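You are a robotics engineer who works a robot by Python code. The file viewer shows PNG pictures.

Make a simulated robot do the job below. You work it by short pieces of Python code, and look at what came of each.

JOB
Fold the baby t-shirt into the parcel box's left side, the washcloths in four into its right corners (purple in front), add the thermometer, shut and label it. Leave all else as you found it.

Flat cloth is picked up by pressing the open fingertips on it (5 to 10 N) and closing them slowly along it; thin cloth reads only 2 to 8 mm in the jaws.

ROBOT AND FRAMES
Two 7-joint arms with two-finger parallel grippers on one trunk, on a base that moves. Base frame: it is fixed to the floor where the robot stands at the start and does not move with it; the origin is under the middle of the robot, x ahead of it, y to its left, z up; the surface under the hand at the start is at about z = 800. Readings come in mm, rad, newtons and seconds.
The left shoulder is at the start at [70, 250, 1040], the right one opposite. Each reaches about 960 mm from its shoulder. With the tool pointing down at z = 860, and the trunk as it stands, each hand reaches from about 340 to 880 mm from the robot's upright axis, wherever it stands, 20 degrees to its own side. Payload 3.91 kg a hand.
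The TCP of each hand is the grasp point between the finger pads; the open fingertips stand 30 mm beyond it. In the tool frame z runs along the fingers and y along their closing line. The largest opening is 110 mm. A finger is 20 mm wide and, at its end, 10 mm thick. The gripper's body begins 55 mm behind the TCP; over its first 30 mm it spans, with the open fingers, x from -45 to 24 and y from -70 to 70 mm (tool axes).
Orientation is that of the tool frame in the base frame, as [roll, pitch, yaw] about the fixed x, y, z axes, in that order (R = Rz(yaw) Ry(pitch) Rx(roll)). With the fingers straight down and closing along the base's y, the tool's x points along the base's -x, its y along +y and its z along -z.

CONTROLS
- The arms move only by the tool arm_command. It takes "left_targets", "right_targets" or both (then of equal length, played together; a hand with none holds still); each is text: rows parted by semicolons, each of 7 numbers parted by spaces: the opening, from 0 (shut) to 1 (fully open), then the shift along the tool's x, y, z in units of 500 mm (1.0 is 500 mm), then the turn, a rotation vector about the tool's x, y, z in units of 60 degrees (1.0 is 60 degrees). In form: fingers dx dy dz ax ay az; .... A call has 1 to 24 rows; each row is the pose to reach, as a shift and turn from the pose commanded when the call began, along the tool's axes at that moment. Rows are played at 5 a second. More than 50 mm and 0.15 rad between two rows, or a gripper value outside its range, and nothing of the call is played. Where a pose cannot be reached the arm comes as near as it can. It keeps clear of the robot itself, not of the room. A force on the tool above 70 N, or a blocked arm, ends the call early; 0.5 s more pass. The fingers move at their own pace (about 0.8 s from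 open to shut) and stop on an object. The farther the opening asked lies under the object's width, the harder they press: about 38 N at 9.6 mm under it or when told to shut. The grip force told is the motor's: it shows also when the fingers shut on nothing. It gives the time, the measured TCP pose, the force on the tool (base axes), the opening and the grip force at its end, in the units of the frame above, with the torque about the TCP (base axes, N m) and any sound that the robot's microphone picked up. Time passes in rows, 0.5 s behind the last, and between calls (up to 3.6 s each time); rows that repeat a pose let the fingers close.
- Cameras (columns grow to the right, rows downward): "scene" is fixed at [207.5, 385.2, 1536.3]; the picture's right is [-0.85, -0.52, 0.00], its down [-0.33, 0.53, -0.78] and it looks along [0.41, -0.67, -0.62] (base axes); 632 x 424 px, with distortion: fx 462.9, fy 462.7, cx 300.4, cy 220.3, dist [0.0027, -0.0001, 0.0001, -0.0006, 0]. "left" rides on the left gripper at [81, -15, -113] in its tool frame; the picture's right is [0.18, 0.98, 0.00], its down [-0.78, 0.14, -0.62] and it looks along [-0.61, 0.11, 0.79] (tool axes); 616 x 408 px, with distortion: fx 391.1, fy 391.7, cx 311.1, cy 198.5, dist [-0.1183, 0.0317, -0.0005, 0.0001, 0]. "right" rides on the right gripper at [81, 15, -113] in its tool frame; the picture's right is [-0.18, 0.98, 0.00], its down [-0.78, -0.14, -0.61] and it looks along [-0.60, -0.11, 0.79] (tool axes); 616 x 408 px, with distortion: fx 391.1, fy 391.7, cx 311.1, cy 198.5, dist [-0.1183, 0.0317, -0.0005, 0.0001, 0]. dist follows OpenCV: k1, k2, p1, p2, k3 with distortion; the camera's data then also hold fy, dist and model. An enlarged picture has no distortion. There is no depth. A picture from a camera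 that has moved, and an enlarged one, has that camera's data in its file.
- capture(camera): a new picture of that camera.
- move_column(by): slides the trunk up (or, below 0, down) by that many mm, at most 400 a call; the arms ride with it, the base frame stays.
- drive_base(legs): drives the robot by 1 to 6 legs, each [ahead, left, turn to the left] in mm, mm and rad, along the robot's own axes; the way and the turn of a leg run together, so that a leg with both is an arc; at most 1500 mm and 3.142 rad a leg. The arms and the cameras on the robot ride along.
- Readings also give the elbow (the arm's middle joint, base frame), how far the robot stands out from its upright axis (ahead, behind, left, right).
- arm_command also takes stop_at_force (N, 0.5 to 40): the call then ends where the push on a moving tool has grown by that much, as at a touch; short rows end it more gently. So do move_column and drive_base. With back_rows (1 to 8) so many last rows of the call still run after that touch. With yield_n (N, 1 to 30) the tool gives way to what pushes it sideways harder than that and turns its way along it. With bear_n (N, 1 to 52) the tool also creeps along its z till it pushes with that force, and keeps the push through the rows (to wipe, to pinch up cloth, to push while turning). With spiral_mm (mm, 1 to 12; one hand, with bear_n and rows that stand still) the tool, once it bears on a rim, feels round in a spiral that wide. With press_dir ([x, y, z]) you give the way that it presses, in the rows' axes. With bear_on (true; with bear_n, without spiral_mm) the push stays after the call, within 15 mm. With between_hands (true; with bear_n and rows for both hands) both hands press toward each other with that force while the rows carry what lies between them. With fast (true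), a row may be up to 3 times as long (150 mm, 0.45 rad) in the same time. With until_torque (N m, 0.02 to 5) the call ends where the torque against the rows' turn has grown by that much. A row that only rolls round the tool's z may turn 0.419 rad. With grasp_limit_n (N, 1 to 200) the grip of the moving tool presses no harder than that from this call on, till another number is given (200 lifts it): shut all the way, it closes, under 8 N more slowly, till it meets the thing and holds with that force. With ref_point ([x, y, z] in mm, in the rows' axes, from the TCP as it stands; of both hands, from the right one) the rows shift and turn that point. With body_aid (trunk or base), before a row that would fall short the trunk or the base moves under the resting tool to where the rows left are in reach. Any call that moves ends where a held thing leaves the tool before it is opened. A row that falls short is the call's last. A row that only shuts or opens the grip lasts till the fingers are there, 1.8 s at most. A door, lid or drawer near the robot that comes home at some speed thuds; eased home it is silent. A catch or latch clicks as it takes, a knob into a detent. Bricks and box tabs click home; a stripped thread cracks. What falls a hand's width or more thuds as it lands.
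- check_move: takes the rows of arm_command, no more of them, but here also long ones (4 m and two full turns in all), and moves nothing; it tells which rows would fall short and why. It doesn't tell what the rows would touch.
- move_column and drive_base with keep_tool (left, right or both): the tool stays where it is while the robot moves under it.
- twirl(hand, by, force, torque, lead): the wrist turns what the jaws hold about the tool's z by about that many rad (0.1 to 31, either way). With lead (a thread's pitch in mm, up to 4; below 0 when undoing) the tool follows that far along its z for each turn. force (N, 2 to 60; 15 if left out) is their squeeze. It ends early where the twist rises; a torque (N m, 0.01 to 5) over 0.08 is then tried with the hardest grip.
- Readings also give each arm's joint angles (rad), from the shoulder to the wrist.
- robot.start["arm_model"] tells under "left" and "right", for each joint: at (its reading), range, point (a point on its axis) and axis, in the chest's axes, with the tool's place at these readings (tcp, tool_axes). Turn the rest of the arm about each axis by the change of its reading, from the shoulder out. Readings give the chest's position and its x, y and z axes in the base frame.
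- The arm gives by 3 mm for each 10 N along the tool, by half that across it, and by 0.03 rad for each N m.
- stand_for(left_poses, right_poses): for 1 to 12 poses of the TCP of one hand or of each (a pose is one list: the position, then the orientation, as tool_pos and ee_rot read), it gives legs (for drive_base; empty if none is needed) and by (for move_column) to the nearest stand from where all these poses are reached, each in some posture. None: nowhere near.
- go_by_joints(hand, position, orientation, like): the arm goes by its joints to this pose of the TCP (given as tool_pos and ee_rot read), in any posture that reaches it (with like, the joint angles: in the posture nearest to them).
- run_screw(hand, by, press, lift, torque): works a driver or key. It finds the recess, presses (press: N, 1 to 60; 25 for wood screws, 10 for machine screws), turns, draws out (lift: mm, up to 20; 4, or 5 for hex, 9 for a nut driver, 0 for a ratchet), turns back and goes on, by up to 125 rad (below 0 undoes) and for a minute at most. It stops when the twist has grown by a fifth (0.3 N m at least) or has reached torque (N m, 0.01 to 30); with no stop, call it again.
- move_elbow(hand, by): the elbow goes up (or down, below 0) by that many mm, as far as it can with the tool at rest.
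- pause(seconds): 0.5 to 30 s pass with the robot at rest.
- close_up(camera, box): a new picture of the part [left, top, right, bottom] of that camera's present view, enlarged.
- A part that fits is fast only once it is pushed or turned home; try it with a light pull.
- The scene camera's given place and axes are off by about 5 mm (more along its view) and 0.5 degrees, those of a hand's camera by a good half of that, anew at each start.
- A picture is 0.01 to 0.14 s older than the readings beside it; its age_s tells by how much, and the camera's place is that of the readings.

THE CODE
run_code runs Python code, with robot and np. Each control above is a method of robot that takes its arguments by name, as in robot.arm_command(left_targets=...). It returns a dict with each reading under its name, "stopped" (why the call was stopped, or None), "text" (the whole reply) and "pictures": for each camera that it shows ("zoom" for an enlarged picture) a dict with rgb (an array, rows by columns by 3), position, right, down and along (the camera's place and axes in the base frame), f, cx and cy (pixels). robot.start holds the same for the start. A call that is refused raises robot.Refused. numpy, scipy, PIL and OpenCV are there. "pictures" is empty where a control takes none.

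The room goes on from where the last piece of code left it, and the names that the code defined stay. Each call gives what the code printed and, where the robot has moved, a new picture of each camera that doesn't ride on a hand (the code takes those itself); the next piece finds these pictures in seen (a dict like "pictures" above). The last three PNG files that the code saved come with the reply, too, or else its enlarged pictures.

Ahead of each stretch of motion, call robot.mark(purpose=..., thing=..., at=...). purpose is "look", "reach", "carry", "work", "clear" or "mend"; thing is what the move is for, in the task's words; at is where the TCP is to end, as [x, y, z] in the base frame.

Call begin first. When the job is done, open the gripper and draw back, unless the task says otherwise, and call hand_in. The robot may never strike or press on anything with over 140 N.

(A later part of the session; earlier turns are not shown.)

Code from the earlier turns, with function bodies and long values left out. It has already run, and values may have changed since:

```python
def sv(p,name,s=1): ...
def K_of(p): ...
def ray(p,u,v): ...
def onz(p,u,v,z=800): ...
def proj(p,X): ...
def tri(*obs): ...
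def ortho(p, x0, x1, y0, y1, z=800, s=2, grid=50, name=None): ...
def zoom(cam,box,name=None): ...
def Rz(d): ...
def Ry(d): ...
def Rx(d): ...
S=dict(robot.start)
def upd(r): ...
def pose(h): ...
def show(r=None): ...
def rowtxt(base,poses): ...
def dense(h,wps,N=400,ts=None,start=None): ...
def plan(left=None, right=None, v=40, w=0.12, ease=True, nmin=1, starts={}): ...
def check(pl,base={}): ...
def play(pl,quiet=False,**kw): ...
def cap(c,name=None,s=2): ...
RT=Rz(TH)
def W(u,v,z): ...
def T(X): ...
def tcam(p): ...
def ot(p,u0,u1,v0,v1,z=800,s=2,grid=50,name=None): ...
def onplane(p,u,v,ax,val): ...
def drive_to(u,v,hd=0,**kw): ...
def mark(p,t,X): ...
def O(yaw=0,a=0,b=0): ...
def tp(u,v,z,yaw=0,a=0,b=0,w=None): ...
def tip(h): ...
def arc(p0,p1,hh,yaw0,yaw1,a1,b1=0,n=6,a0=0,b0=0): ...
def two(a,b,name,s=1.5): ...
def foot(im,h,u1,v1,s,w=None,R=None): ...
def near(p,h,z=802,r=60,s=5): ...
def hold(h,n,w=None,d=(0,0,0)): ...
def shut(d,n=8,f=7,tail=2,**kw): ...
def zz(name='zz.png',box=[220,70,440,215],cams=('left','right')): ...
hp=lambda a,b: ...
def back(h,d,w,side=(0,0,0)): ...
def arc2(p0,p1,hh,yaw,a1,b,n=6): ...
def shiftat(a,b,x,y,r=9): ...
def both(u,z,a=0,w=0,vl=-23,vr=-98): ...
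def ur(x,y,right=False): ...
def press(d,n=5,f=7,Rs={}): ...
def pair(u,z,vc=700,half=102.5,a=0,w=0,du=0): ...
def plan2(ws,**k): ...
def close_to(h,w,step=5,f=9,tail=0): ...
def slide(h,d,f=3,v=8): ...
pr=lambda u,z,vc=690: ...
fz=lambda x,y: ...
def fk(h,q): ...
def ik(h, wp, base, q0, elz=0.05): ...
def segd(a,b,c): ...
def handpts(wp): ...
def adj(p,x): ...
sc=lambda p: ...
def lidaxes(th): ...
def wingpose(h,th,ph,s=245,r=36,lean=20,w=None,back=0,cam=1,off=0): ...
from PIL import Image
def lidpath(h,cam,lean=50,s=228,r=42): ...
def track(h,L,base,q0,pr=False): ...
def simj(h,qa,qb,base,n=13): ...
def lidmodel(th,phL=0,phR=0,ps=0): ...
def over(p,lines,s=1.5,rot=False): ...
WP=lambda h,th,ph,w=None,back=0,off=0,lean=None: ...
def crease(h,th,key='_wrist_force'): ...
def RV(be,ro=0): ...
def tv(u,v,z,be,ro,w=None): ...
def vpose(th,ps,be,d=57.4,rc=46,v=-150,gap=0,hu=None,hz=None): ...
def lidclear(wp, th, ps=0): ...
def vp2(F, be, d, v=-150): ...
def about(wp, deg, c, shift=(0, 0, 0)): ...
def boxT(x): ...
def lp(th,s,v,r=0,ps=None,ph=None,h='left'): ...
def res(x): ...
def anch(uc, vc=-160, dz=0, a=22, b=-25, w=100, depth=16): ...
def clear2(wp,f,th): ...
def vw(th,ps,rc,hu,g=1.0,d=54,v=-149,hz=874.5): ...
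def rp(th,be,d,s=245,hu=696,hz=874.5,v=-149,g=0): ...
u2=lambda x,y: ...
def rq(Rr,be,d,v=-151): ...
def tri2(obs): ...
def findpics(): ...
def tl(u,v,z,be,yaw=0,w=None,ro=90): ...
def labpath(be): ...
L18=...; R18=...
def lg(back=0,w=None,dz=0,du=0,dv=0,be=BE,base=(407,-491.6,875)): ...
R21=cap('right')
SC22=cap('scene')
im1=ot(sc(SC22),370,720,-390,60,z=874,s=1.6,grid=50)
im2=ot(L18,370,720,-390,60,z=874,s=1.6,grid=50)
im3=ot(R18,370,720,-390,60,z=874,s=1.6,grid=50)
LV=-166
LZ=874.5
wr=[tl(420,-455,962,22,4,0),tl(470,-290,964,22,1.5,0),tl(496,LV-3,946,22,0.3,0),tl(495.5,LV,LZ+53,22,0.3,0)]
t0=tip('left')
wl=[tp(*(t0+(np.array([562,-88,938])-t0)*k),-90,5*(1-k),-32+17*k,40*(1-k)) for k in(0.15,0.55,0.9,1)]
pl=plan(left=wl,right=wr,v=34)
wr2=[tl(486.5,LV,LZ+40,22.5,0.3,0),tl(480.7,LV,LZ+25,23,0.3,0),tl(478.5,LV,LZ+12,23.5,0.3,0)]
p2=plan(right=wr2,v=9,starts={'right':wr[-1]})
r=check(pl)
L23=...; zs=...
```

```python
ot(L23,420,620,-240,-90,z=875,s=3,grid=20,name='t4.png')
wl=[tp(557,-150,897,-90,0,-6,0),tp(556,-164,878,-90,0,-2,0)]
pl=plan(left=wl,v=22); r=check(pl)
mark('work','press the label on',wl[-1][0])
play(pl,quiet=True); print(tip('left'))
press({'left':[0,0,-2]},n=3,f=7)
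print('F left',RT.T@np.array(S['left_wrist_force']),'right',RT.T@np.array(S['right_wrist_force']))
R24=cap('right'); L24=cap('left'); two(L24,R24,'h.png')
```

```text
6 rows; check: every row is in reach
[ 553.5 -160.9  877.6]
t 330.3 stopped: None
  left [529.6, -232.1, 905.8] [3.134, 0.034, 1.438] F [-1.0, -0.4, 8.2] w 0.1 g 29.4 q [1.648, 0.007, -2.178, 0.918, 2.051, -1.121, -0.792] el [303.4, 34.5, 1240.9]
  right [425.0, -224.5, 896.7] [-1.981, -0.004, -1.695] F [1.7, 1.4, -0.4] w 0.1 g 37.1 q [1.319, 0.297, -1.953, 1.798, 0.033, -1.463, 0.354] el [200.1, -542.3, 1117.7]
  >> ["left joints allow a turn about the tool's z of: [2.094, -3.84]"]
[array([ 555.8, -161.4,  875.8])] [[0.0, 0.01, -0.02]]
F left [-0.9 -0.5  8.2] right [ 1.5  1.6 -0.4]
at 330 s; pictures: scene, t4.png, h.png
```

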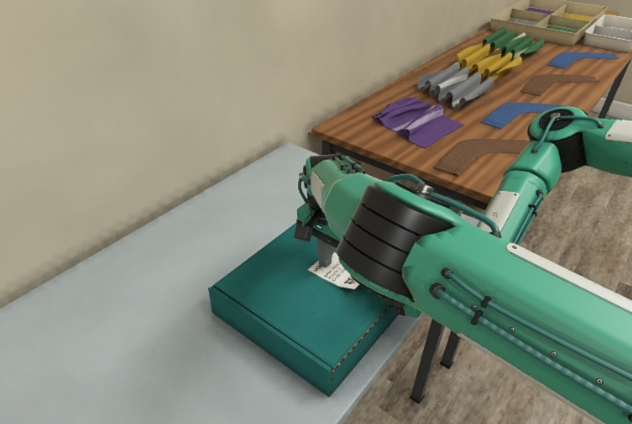

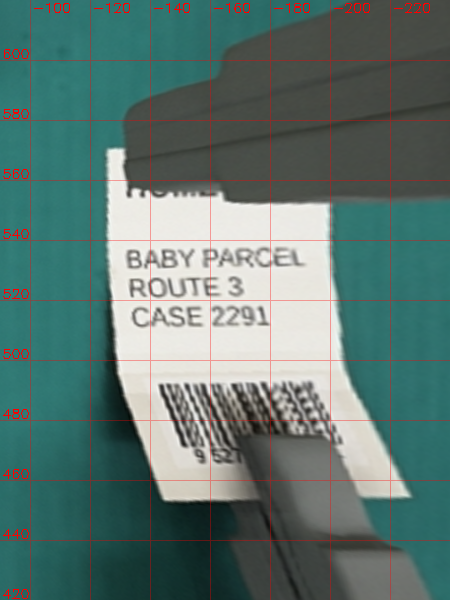

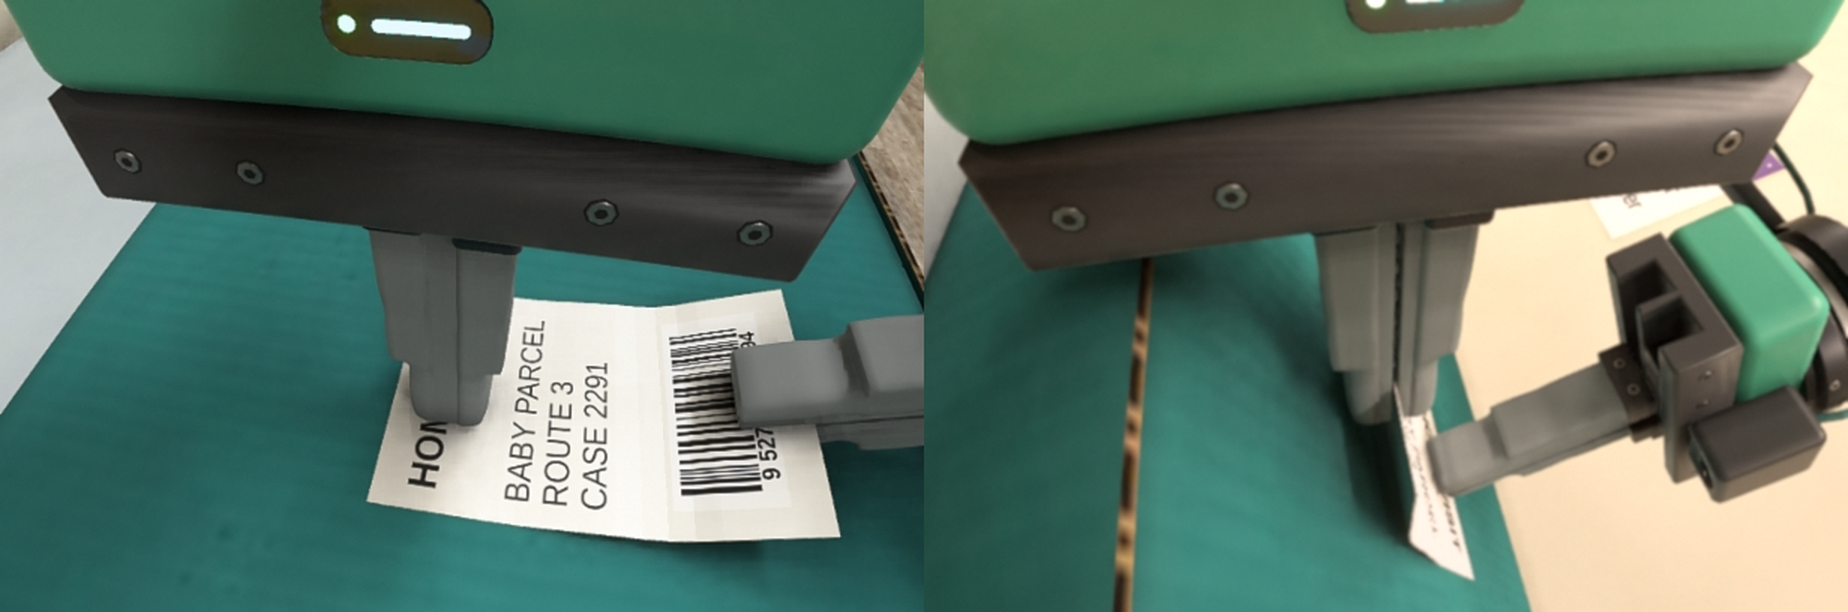

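```python
pre=[tl(478,LV,LZ+13.5,23.5,0.3,5),tl(477.5,LV,LZ+15.5,23.5,0.3,9),tl(470,LV,LZ+15.5,23.5,0.3,9),tl(458,LV,LZ+15.5,23.5,0.3,9),tl(444,LV,LZ+17,23.5,0.3,10)]
p2=plan(right=[tl(415,-185,912,26,0,25),tl(375,-330,965,35,0,80)],v=34,starts={'right':pre[-1]})
pl={'right':pre+p2['right']}; r=check(pl)
if 'every row is in reach' in r['text']:
    mark('clear','label',pl['right'][-1][0])
    play(pl); print(tip('left'),tip('right'))
    L25=cap('left'); R25=cap('right'); two(L25,R25,'h.png'); ot(L25,420,620,-240,-90,z=875.5,s=3,grid=20,name='t5.png')
```

```text
13 rows; check: every row is in reach
t 334.0 stopped: None
  left [529.5, -232.1, 905.7] [3.134, 0.032, 1.438] F [0.4, -0.1, 6.7] w 0.1 g 29.0 q [1.648, 0.007, -2.178, 0.916, 2.051, -1.122, -0.794] el [298.8, 35.8, 1238.4]
  right [303.6, -373.8, 982.2] [-2.18, 0.001, -1.706] F [0.0, -1.2, -0.3] w 80.0 g 0.1 q [1.492, 0.805, -1.93, 2.361, 0.258, -1.464, 0.227] el [91.9, -704.0, 1190.5]
  >> ["right joints allow a turn about the tool's z of: [4.538, -3.84]"]
[ 555.7 -161.4  875.7] [ 374.7 -330.7  965. ]
at 334 s; pictures: scene, h.png, t5.png
```

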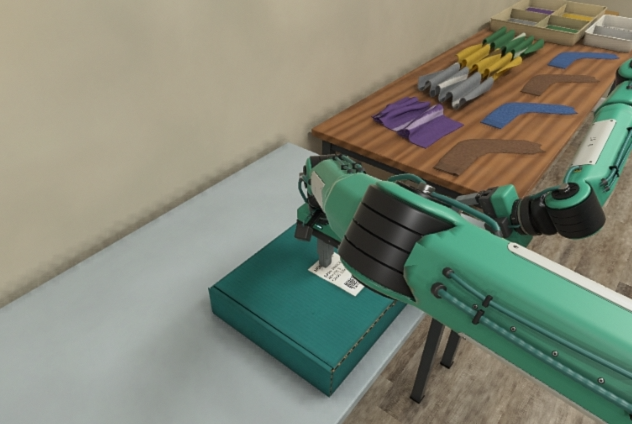

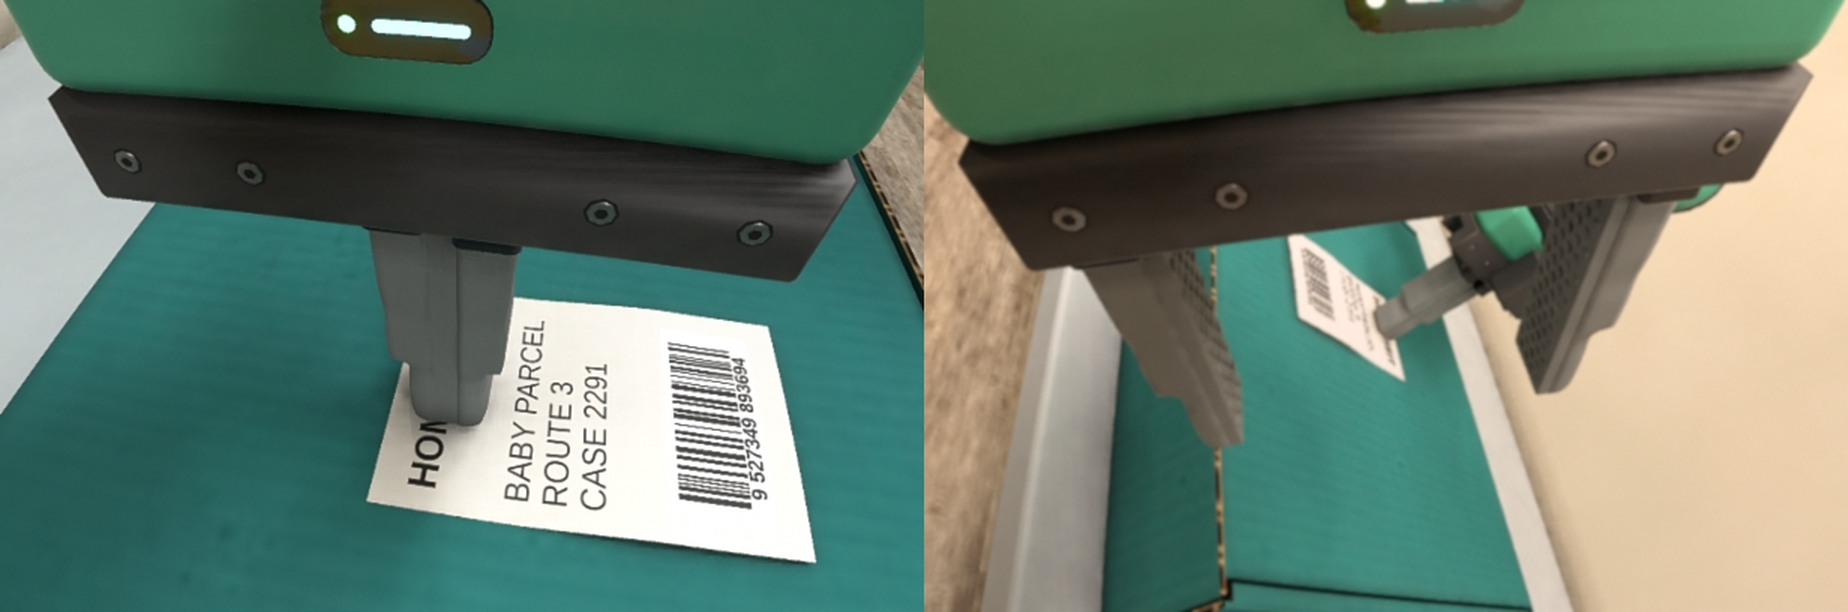

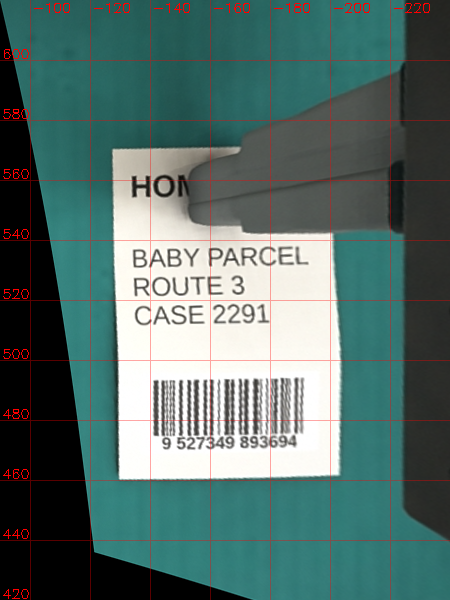

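```python
def wipe(pts,f=5,v=9,hold=1):
    p,R=pose('left'); t=tip('left')
    wps=[(p+RT@np.array([u-t[0],vv-t[1],0]),R,0) for u,vv in pts]
    pl=plan(left=wps,v=v); pl['left']+=[wps[-1]]*hold
    mark('work','smooth the label down',wps[-1][0])
    r=play(pl,bear_n=f); print(tip('left'),'F',RT.T@np.array(S['left_wrist_force'])); return r
z0=zoom('scene',[290,335,380,405])
wipe([(532,-163)],hold=0)
L26=cap('left'); z1=zoom('scene',[290,335,380,405]); Image.fromarray(np.hstack([z0['rgb'],z1['rgb']])).save('s.png')
Image.fromarray(np.hstack([ot(L25,420,620,-240,-90,z=875.5,s=3,grid=20),ot(L26,420,620,-240,-90,z=875.5,s=3,grid=20)])).save('t6.png')
```

```text
t 335.3 stopped: None
  left [506.6, -231.9, 905.0] [3.129, 0.033, 1.439] F [3.5, 0.8, 6.2] w 0.1 g 29.4 q [1.679, 0.042, -2.183, 1.045, 2.018, -1.082, -0.71] el [302.3, 48.5, 1251.9]
  right [303.9, -373.9, 982.2] [-2.18, 0.001, -1.708] F [-0.6, 0.6, -0.6] w 80.0 g 0.1 q [1.494, 0.806, -1.93, 2.361, 0.257, -1.464, 0.227] el [91.9, -704.0, 1190.5]
  >> ["left joints allow a turn about the tool's z of: [2.269, -3.84]"]
[ 533.1 -164.2  875. ] F [3.4 1.3 6.2]
at 335 s; pictures: scene, s.png, t6.png
```

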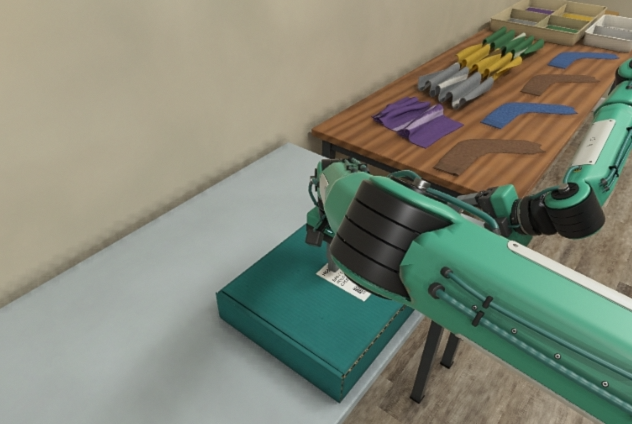

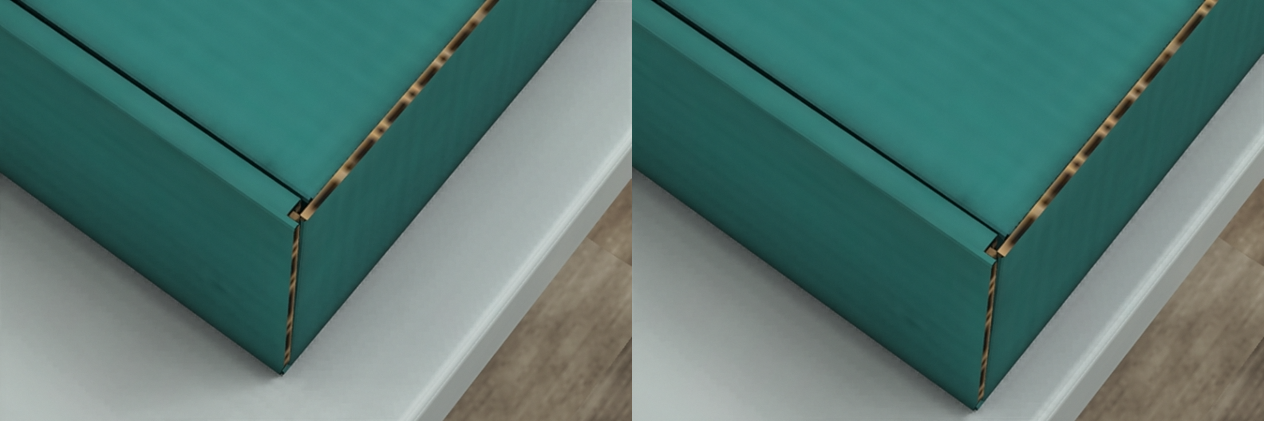

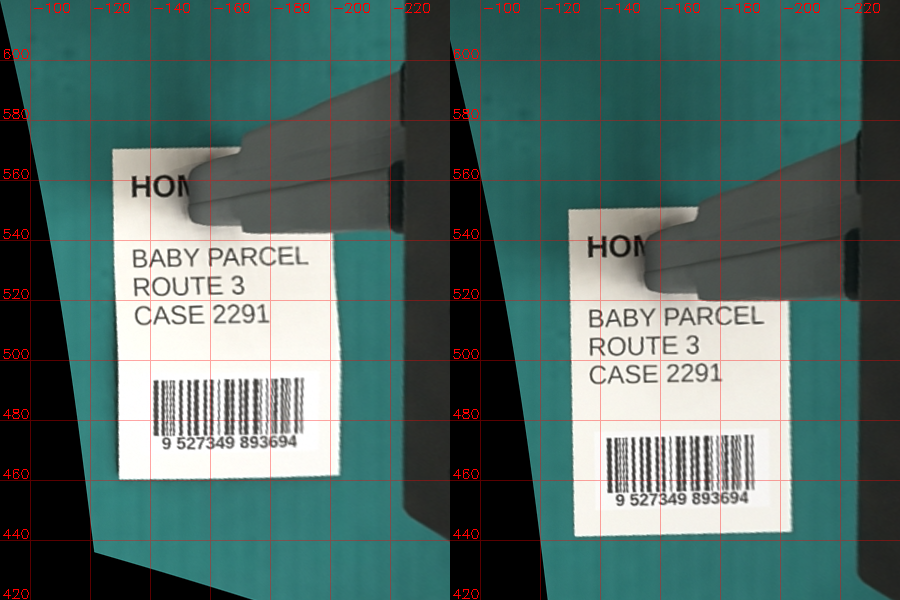

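```python
wr=[tl(350,-250,905,31,0,30),tl(355,-172,850,28,0,6)]
pl=plan(right=wr,v=34)
p2=plan(right=[tl(368,-166,848,28,0,4),tl(396,-166,848,28,0,4)],v=6,starts={'right':wr[-1]})
pl['right']+=p2['right']; r=check(pl)
print([np.round(T(x[0]+30*x[1][:,2])).astype(int).tolist() for x in pl['right']])
if 'every row is in reach' in r['text']:
    mark('mend','parcel box, back to its place and held',pl['right'][-1][0])
    play(pl); print(tip('left'),tip('right'))
    print('F left',RT.T@np.array(S['left_wrist_force']),'right',RT.T@np.array(S['right_wrist_force']))
    L27=cap('left'); R27=cap('right'); two(L27,R27,'h.png'); z1=zoom('scene',[290,335,380,405]); Image.fromarray(np.hstack([z0['rgb'],z1['rgb']])).save('s.png')
    Image.fromarray(np.hstack([ot(L25,420,620,-240,-90,z=875.5,s=3,grid=20),ot(L27,420,620,-240,-90,z=875.5,s=3,grid=20)])).save('t7.png')
```

```text
17 rows; check: every row is in reach
[[371, -322, 958], [362, -302, 943], [355, -278, 925], [350, -253, 907], [349, -229, 890], [350, -203, 872], [353, -182, 857], [355, -172, 850], [357, -171, 850], [361, -168, 849], [366, -166, 848], [372, -165, 848], [378, -165, 848], [383, -165, 848], [389, -165, 848], [394, -166, 848], [396, -166, 848]]
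t 339.1 stopped: None
  left [504.6, -231.4, 904.1] [3.131, 0.037, 1.437] F [3.6, 0.4, 6.2] w 0.1 g 29.3 q [1.677, 0.04, -2.183, 1.042, 2.019, -1.082, -0.712] el [302.3, 48.5, 1251.9]
  right [339.1, -209.0, 864.4] [-2.066, 0.002, -1.701] F [-7.5, 0.8, 2.9] w 3.9 g 0.1 q [1.22, 0.288, -1.974, 1.937, 0.019, -1.614, 0.387] el [187.5, -534.4, 1079.5]
  >> ["right joints allow a turn about the tool's z of: [4.014, -4.014]"]
[ 531.  -164.1  874.1] [ 390.  -162.5  850.1]
F left [3.5 0.9 6.2] right [-7.5 -0.2  2.9]
at 340 s; pictures: scene, h.png, s.png, t7.png
```

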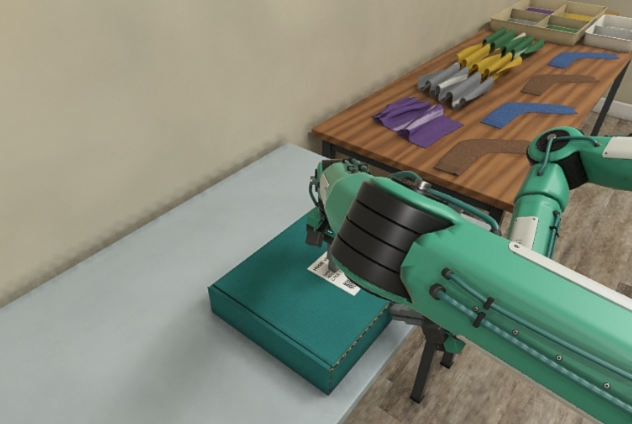

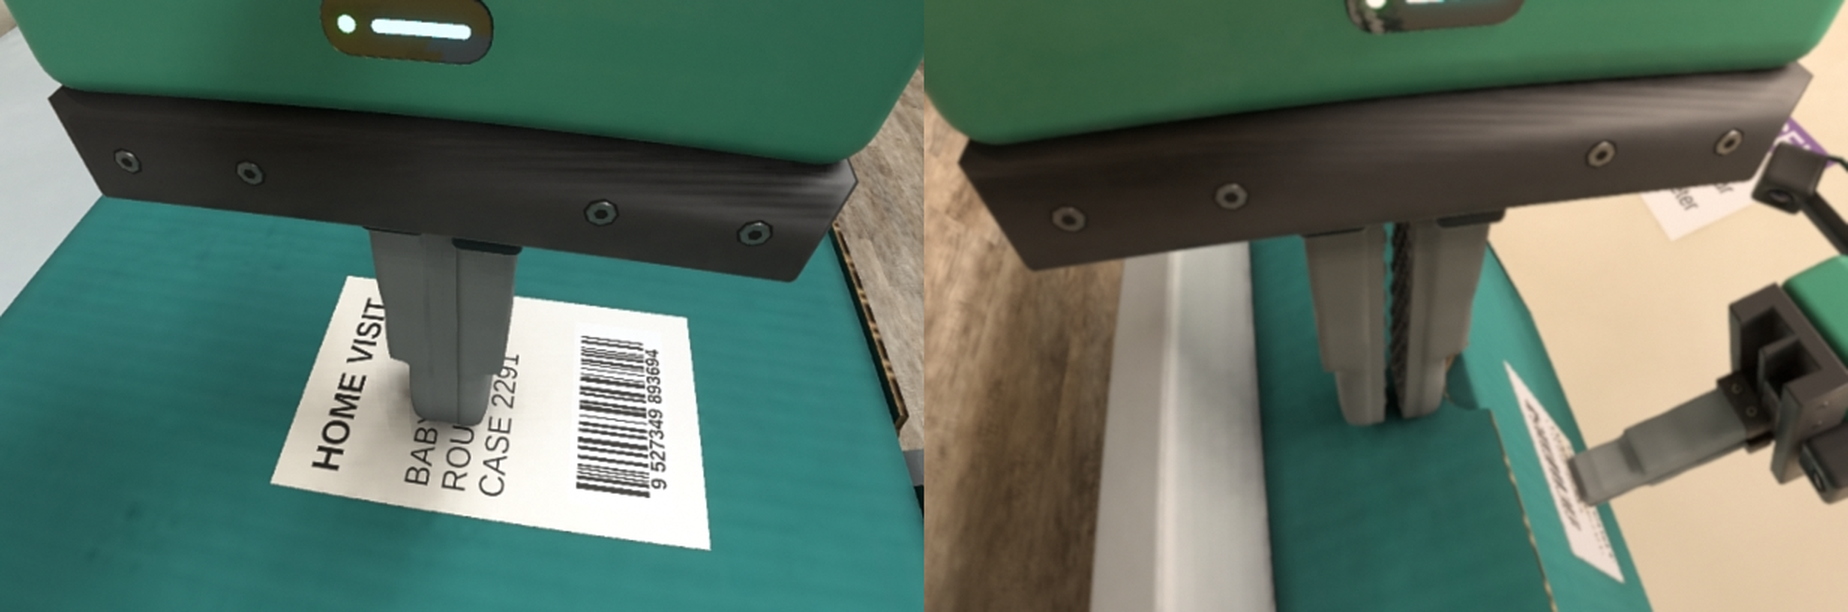

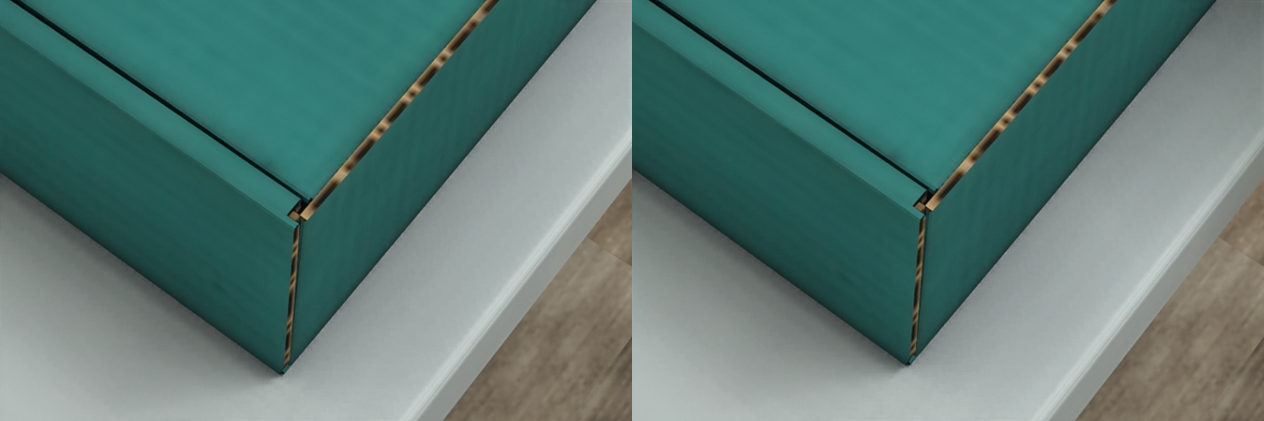

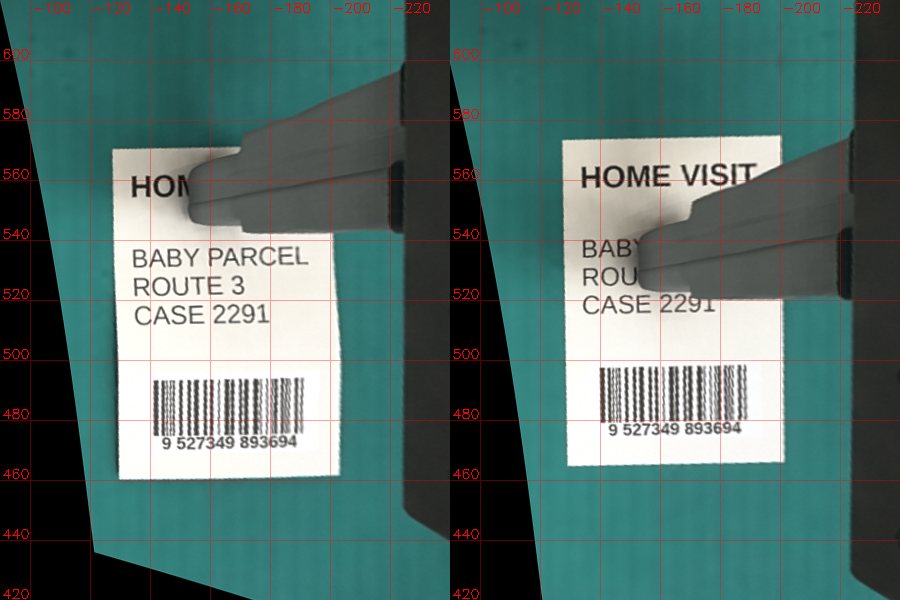

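```python
wipe([(474,-164)],f=7,v=6,hold=1)
print('right',RT.T@np.array(S['right_wrist_force']),tip('right'))
L28=cap('left'); R28=cap('right'); two(L28,R28,'h.png')
Image.fromarray(np.hstack([ot(L27,420,620,-240,-90,z=875,s=3,grid=20),ot(L28,420,620,-240,-90,z=875,s=3,grid=20)])).save('t8.png')
```

```text
t 342.2 stopped: None
  left [447.9, -223.7, 902.5] [3.133, 0.037, 1.437] F [3.9, -1.0, 5.6] w 0.1 g 29.4 q [1.74, 0.106, -2.201, 1.312, 1.941, -1.007, -0.525] el [305.4, 76.1, 1278.3]
  right [342.6, -211.0, 862.7] [-2.065, 0.001, -1.701] F [-3.0, 0.7, -0.3] w 4.0 g 0.1 q [1.222, 0.29, -1.974, 1.934, 0.017, -1.611, 0.387] el [188.4, -539.8, 1078.1]
  >> ["left joints allow a turn about the tool's z of: [2.443, -3.665]"]
[ 473.7 -163.9  872.5] F [ 4.  -0.5  5.6]
right [-3.1  0.3 -0.3] [ 393.8 -164.   848.5]
at 343 s; pictures: scene, h.png, t8.png
```

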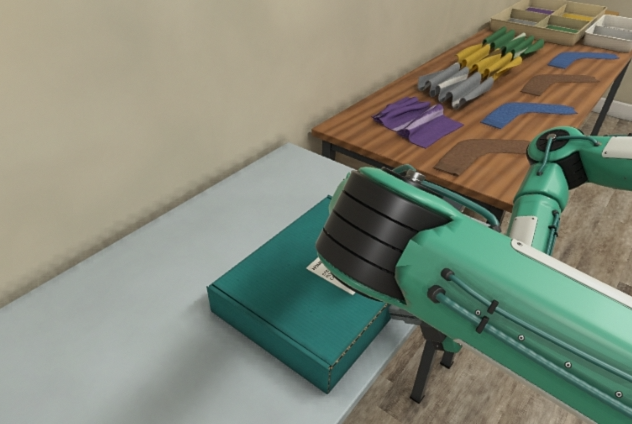

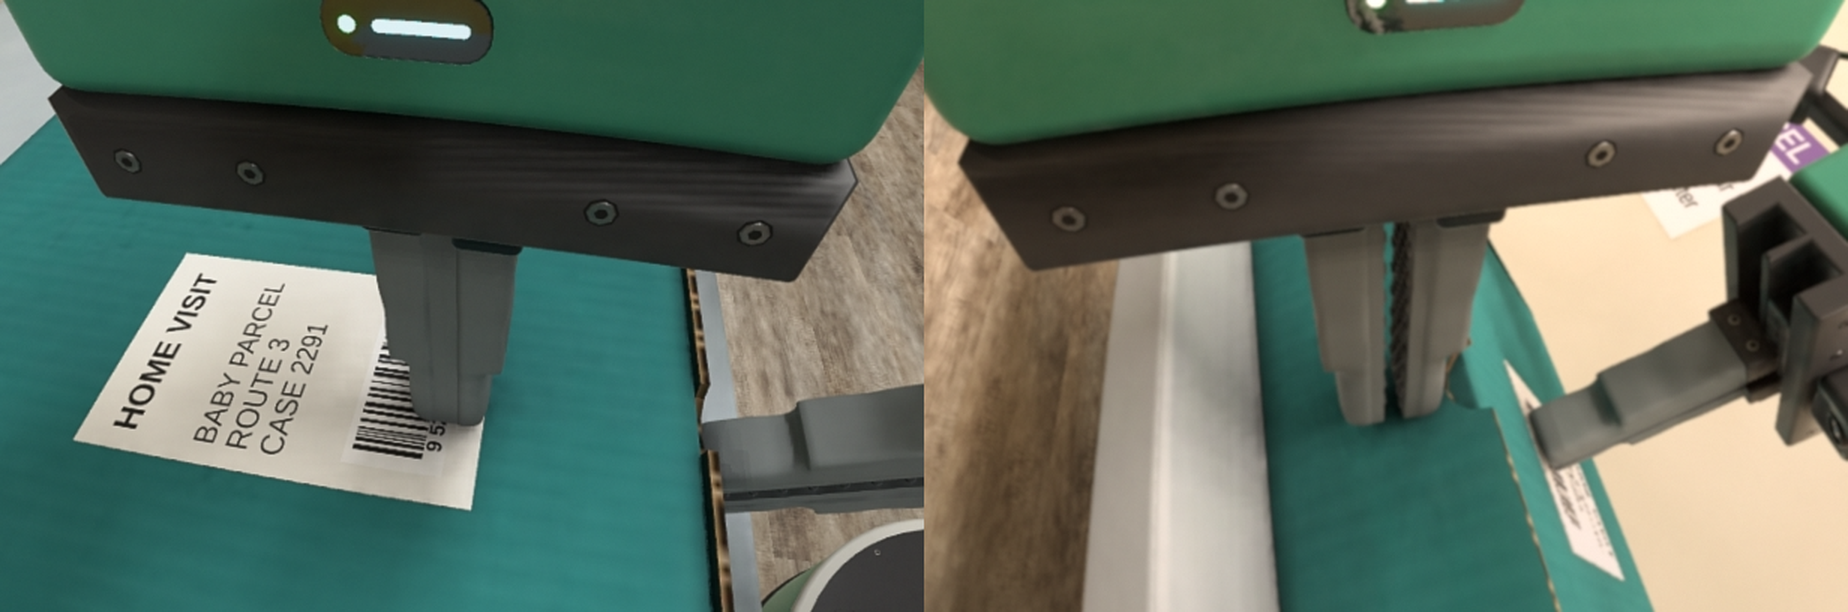

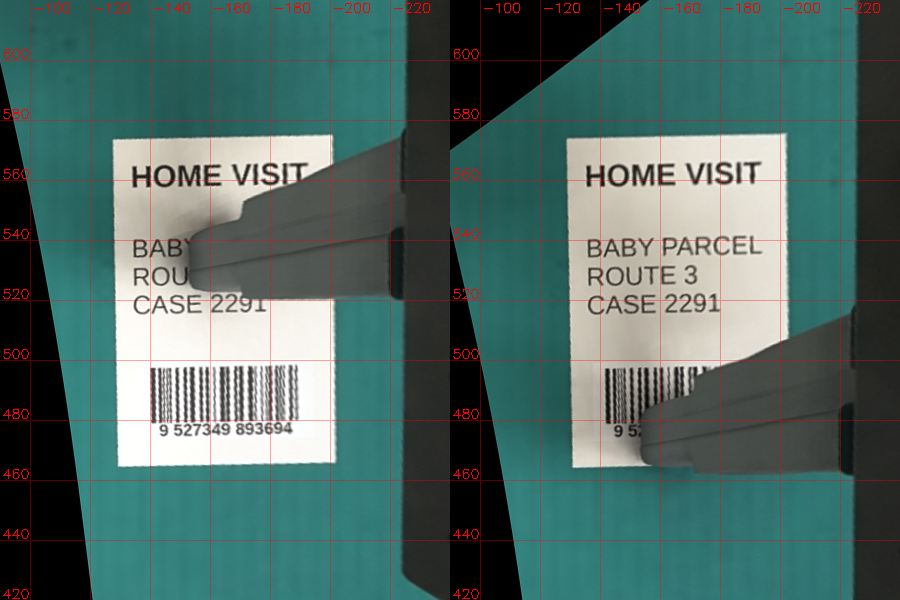

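```python
for vv in(-190,-140):
    t=tip('left')
    wl=[tp(t[0]+6,t[1]+0.1*(vv-t[1]),884,-90,0,-1,0),tp(555,vv+0.1*(t[1]-vv),886,-90,0,-1,0),tp(565,vv,874.5,-90,0,-1,0)]
    pl=plan(left=wl,v=24)
    mark('work','smooth the label down',tp(474,vv,873,-90,0,-1,0)[0])
    play(pl,quiet=True); print(tip('left'),RT.T@np.array(S['left_wrist_force']))
    wipe([(474,vv)],f=7,v=7,hold=0)
    print('right',RT.T@np.array(S['right_wrist_force']),tip('right'))
L29=cap('left'); R29=cap('right'); two(L29,R29,'h.png')
```

```text
[ 565.4 -188.8  874.7] [-3.  -0.2  5.1]
t 348.0 stopped: None
  left [445.2, -249.9, 903.4] [-3.141, 0.013, 1.443] F [6.4, 0.1, 6.8] w 0.1 g 29.4 q [1.696, 0.052, -2.143, 1.234, 1.911, -1.079, -0.506] el [303.7, 55.0, 1262.3]
  right [342.5, -211.0, 862.9] [-2.065, 0.001, -1.701] F [-2.8, 0.2, 1.1] w 4.3 g 0.0 q [1.22, 0.29, -1.976, 1.932, 0.016, -1.609, 0.387] el [190.1, -538.8, 1080.6]
  >> ["left joints allow a turn about the tool's z of: [2.443, -3.665]"]
[ 474.2 -189.5  873.4] F [6.3 0.9 6.8]
right [-2.8 -0.2  1.1] [ 393.7 -164.   848.7]
[ 564.9 -141.3  874.8] [-2.6 -0.1  8.8]
t 353.4 stopped: None
  left [454.4, -201.2, 903.3] [3.136, 0.014, 1.432] F [5.0, 0.5, 7.0] w 0.1 g 30.1 q [1.698, 0.175, -2.124, 1.33, 1.847, -1.075, -0.524] el [304.2, 105.4, 1260.6]
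  right [341.0, -211.0, 863.5] [-2.065, 0.001, -1.701] F [-3.6, 0.5, 0.9] w 4.0 g 0.0 q [1.222, 0.29, -1.974, 1.934, 0.017, -1.613, 0.387] el [190.2, -537.0, 1079.3]
  >> ["left joints allow a turn about the tool's z of: [2.443, -3.665]"]
[ 477.1 -140.1  873.3] F [4.9 1.2 7. ]
right [-3.6  0.   0.9] [ 392.2 -164.2  849.3]
at 353 s; pictures: scene, h.png
```

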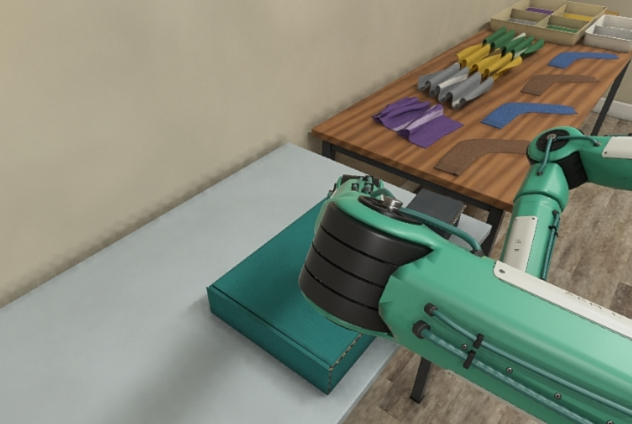

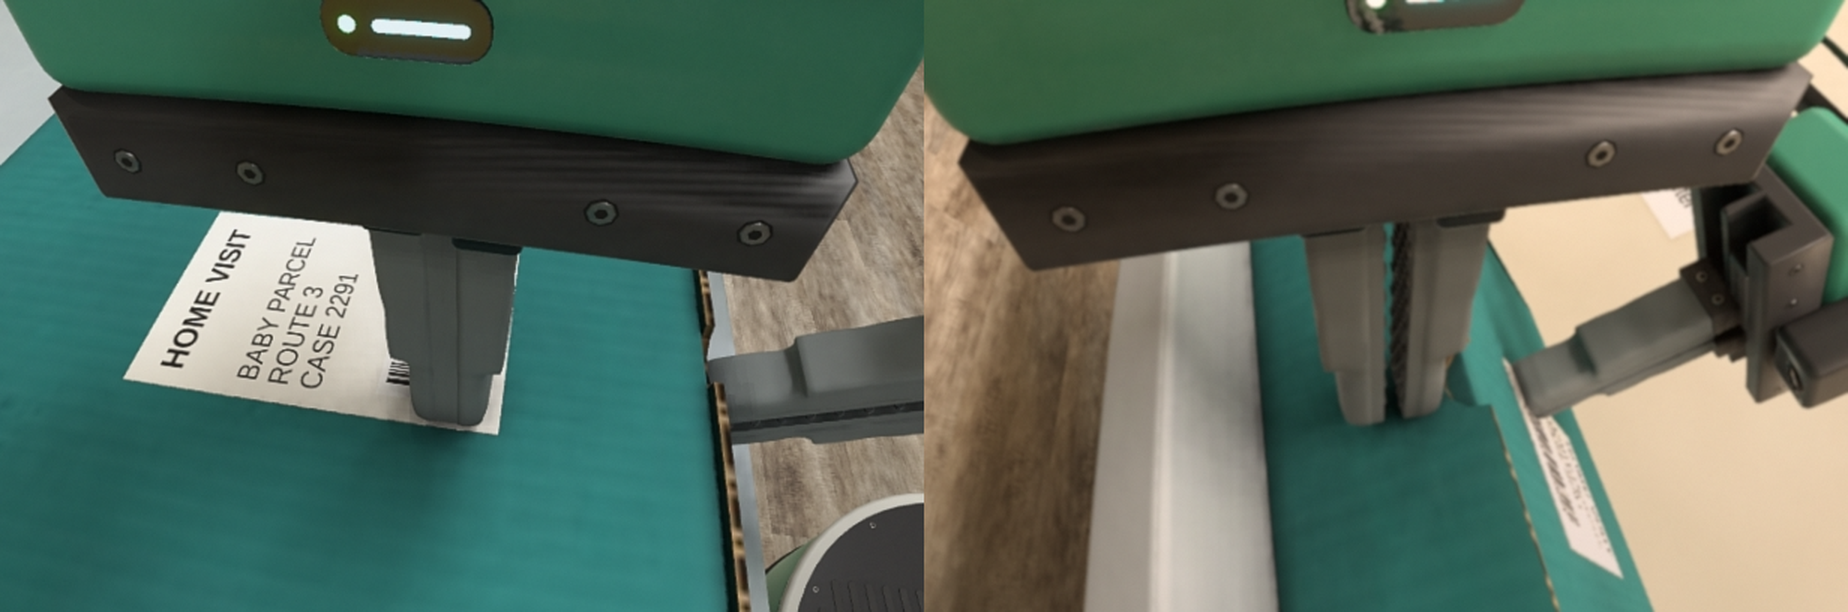

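```python
wl=[tp(477,-138,895,-90,0,-2,4),tp(460,-40,970,-90,0,-14,55),tp(400,200,1020,-90,0,-30,110)]
wr=[tl(378,-168,853,28,0,8),tl(360,-225,910,33,0,50),tl(365,-340,990,40,0,110)]
pl=plan(left=wl,right=wr,v=38); r=check(pl)
if 'every row is in reach' in r['text']:
    mark('clear','parcel box',wl[-1][0])
    play(pl); print(tip('left'),tip('right'))
    L30=cap('left'); R30=cap('right'); two(L30,R30,'h.png')
    SCF=cap('scene'); Image.fromarray(SCF['rgb']).resize((1264,848),Image.LANCZOS).save('s.png')
    z1=zoom('scene',[195,180,460,405],'z1.png')
```

```text
13 rows; check: every row is in reach
t 357.2 stopped: None
  left [422.8, 163.4, 1041.9] [-3.131, 0.529, 1.447] F [0.1, 0.2, 0.4] w 109.5 g 0.1 q [1.838, 1.192, -1.946, 1.669, 2.161, -1.232, -1.236] el [112.5, 442.3, 1256.5]
  right [294.9, -382.4, 1010.6] [-2.263, 0.0, -1.703] F [-0.4, 0.2, 0.6] w 109.6 g 0.1 q [1.524, 0.871, -1.838, 2.398, 0.435, -1.442, 0.129] el [74.9, -717.0, 1202.4]
  >> ["left joints allow a turn about the tool's z of: [1.745, -4.363]", "right joints allow a turn about the tool's z of: [4.538, -3.665]"]
[ 397.4  202.5 1016. ] [ 365.7 -340.3  991.5]
at 357 s; pictures: scene, h.png, s.png, z1.png
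```

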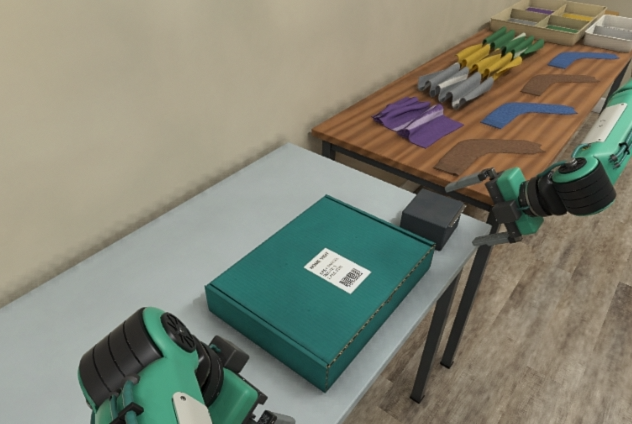

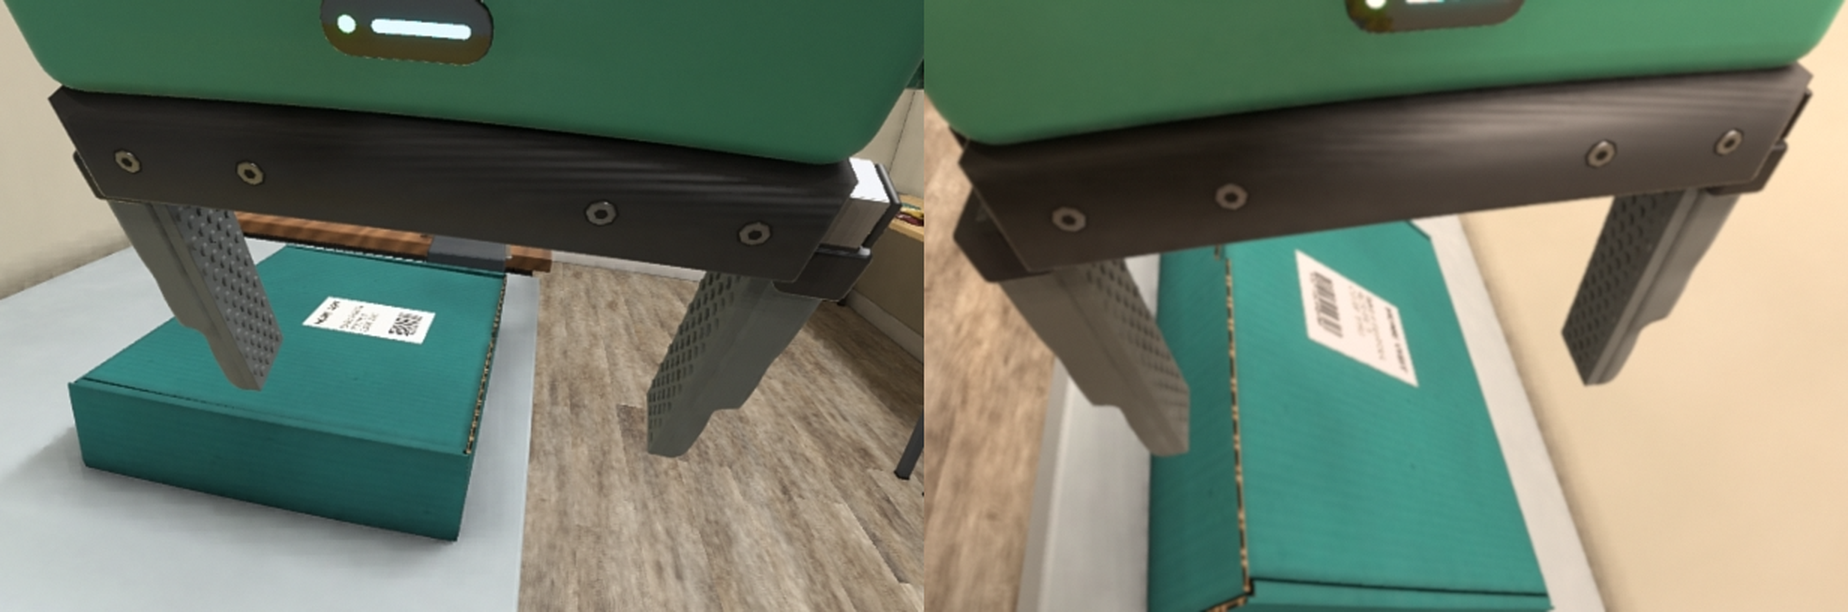

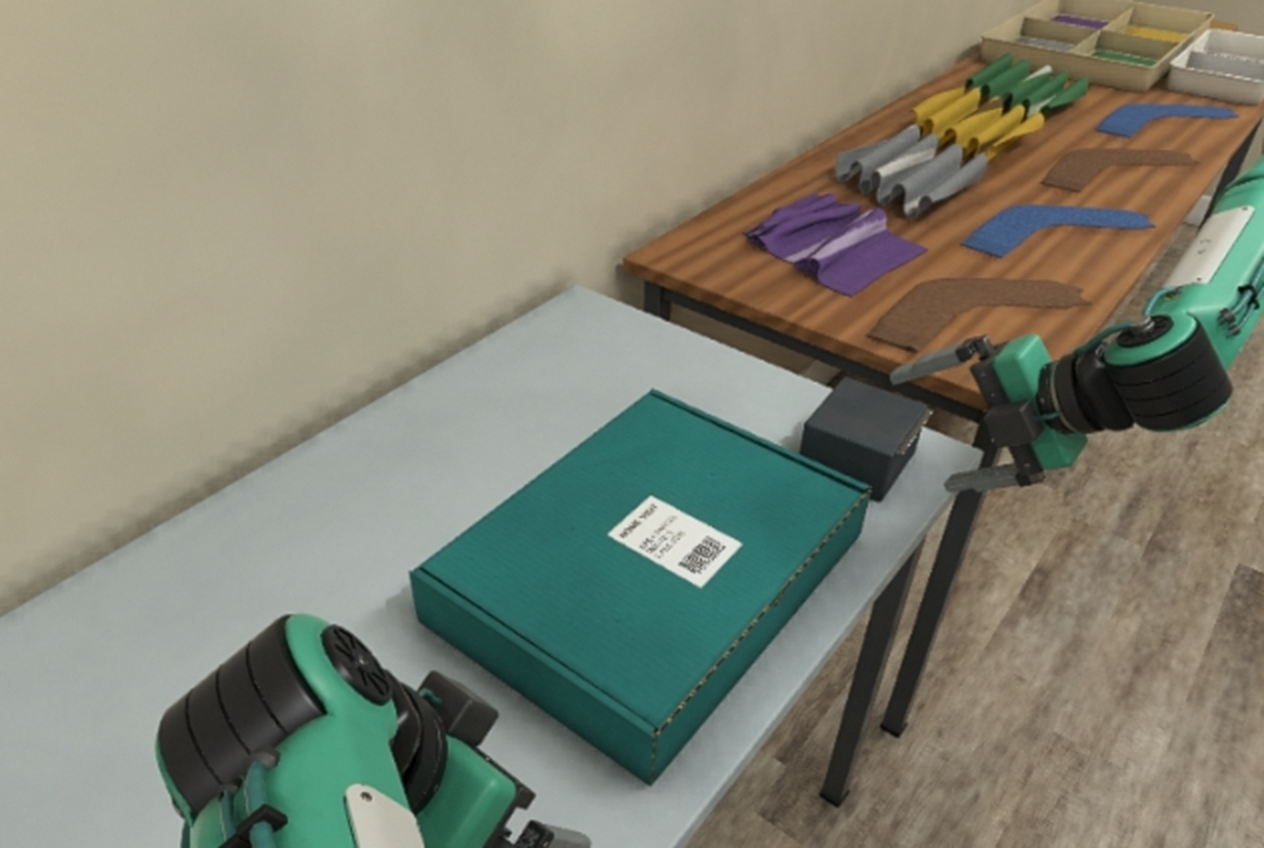

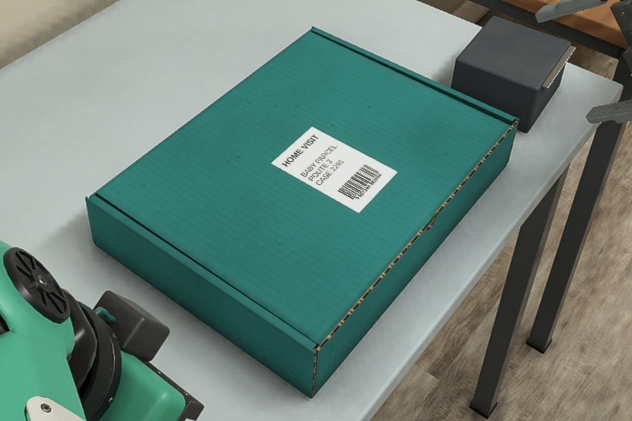

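```python
a1=zoom('scene',[290,335,380,405]); a2=zoom('scene',[295,235,385,305])
upd(robot.pause(seconds=6))
b1=zoom('scene',[290,335,380,405]); b2=zoom('scene',[295,235,385,305])
Image.fromarray(np.vstack([np.hstack([a1['rgb'],b1['rgb']]),np.hstack([a2['rgb'],b2['rgb']])])).save('c1.png')
s0=robot.start['pictures']['scene']['rgb']; s1=cap('scene')['rgb']
Image.fromarray(np.hstack([s0,s1])).resize((1896,636),Image.LANCZOS).save('c2.png')
```

```text
at 363 s; pictures: scene, c1.png, c2.png
```

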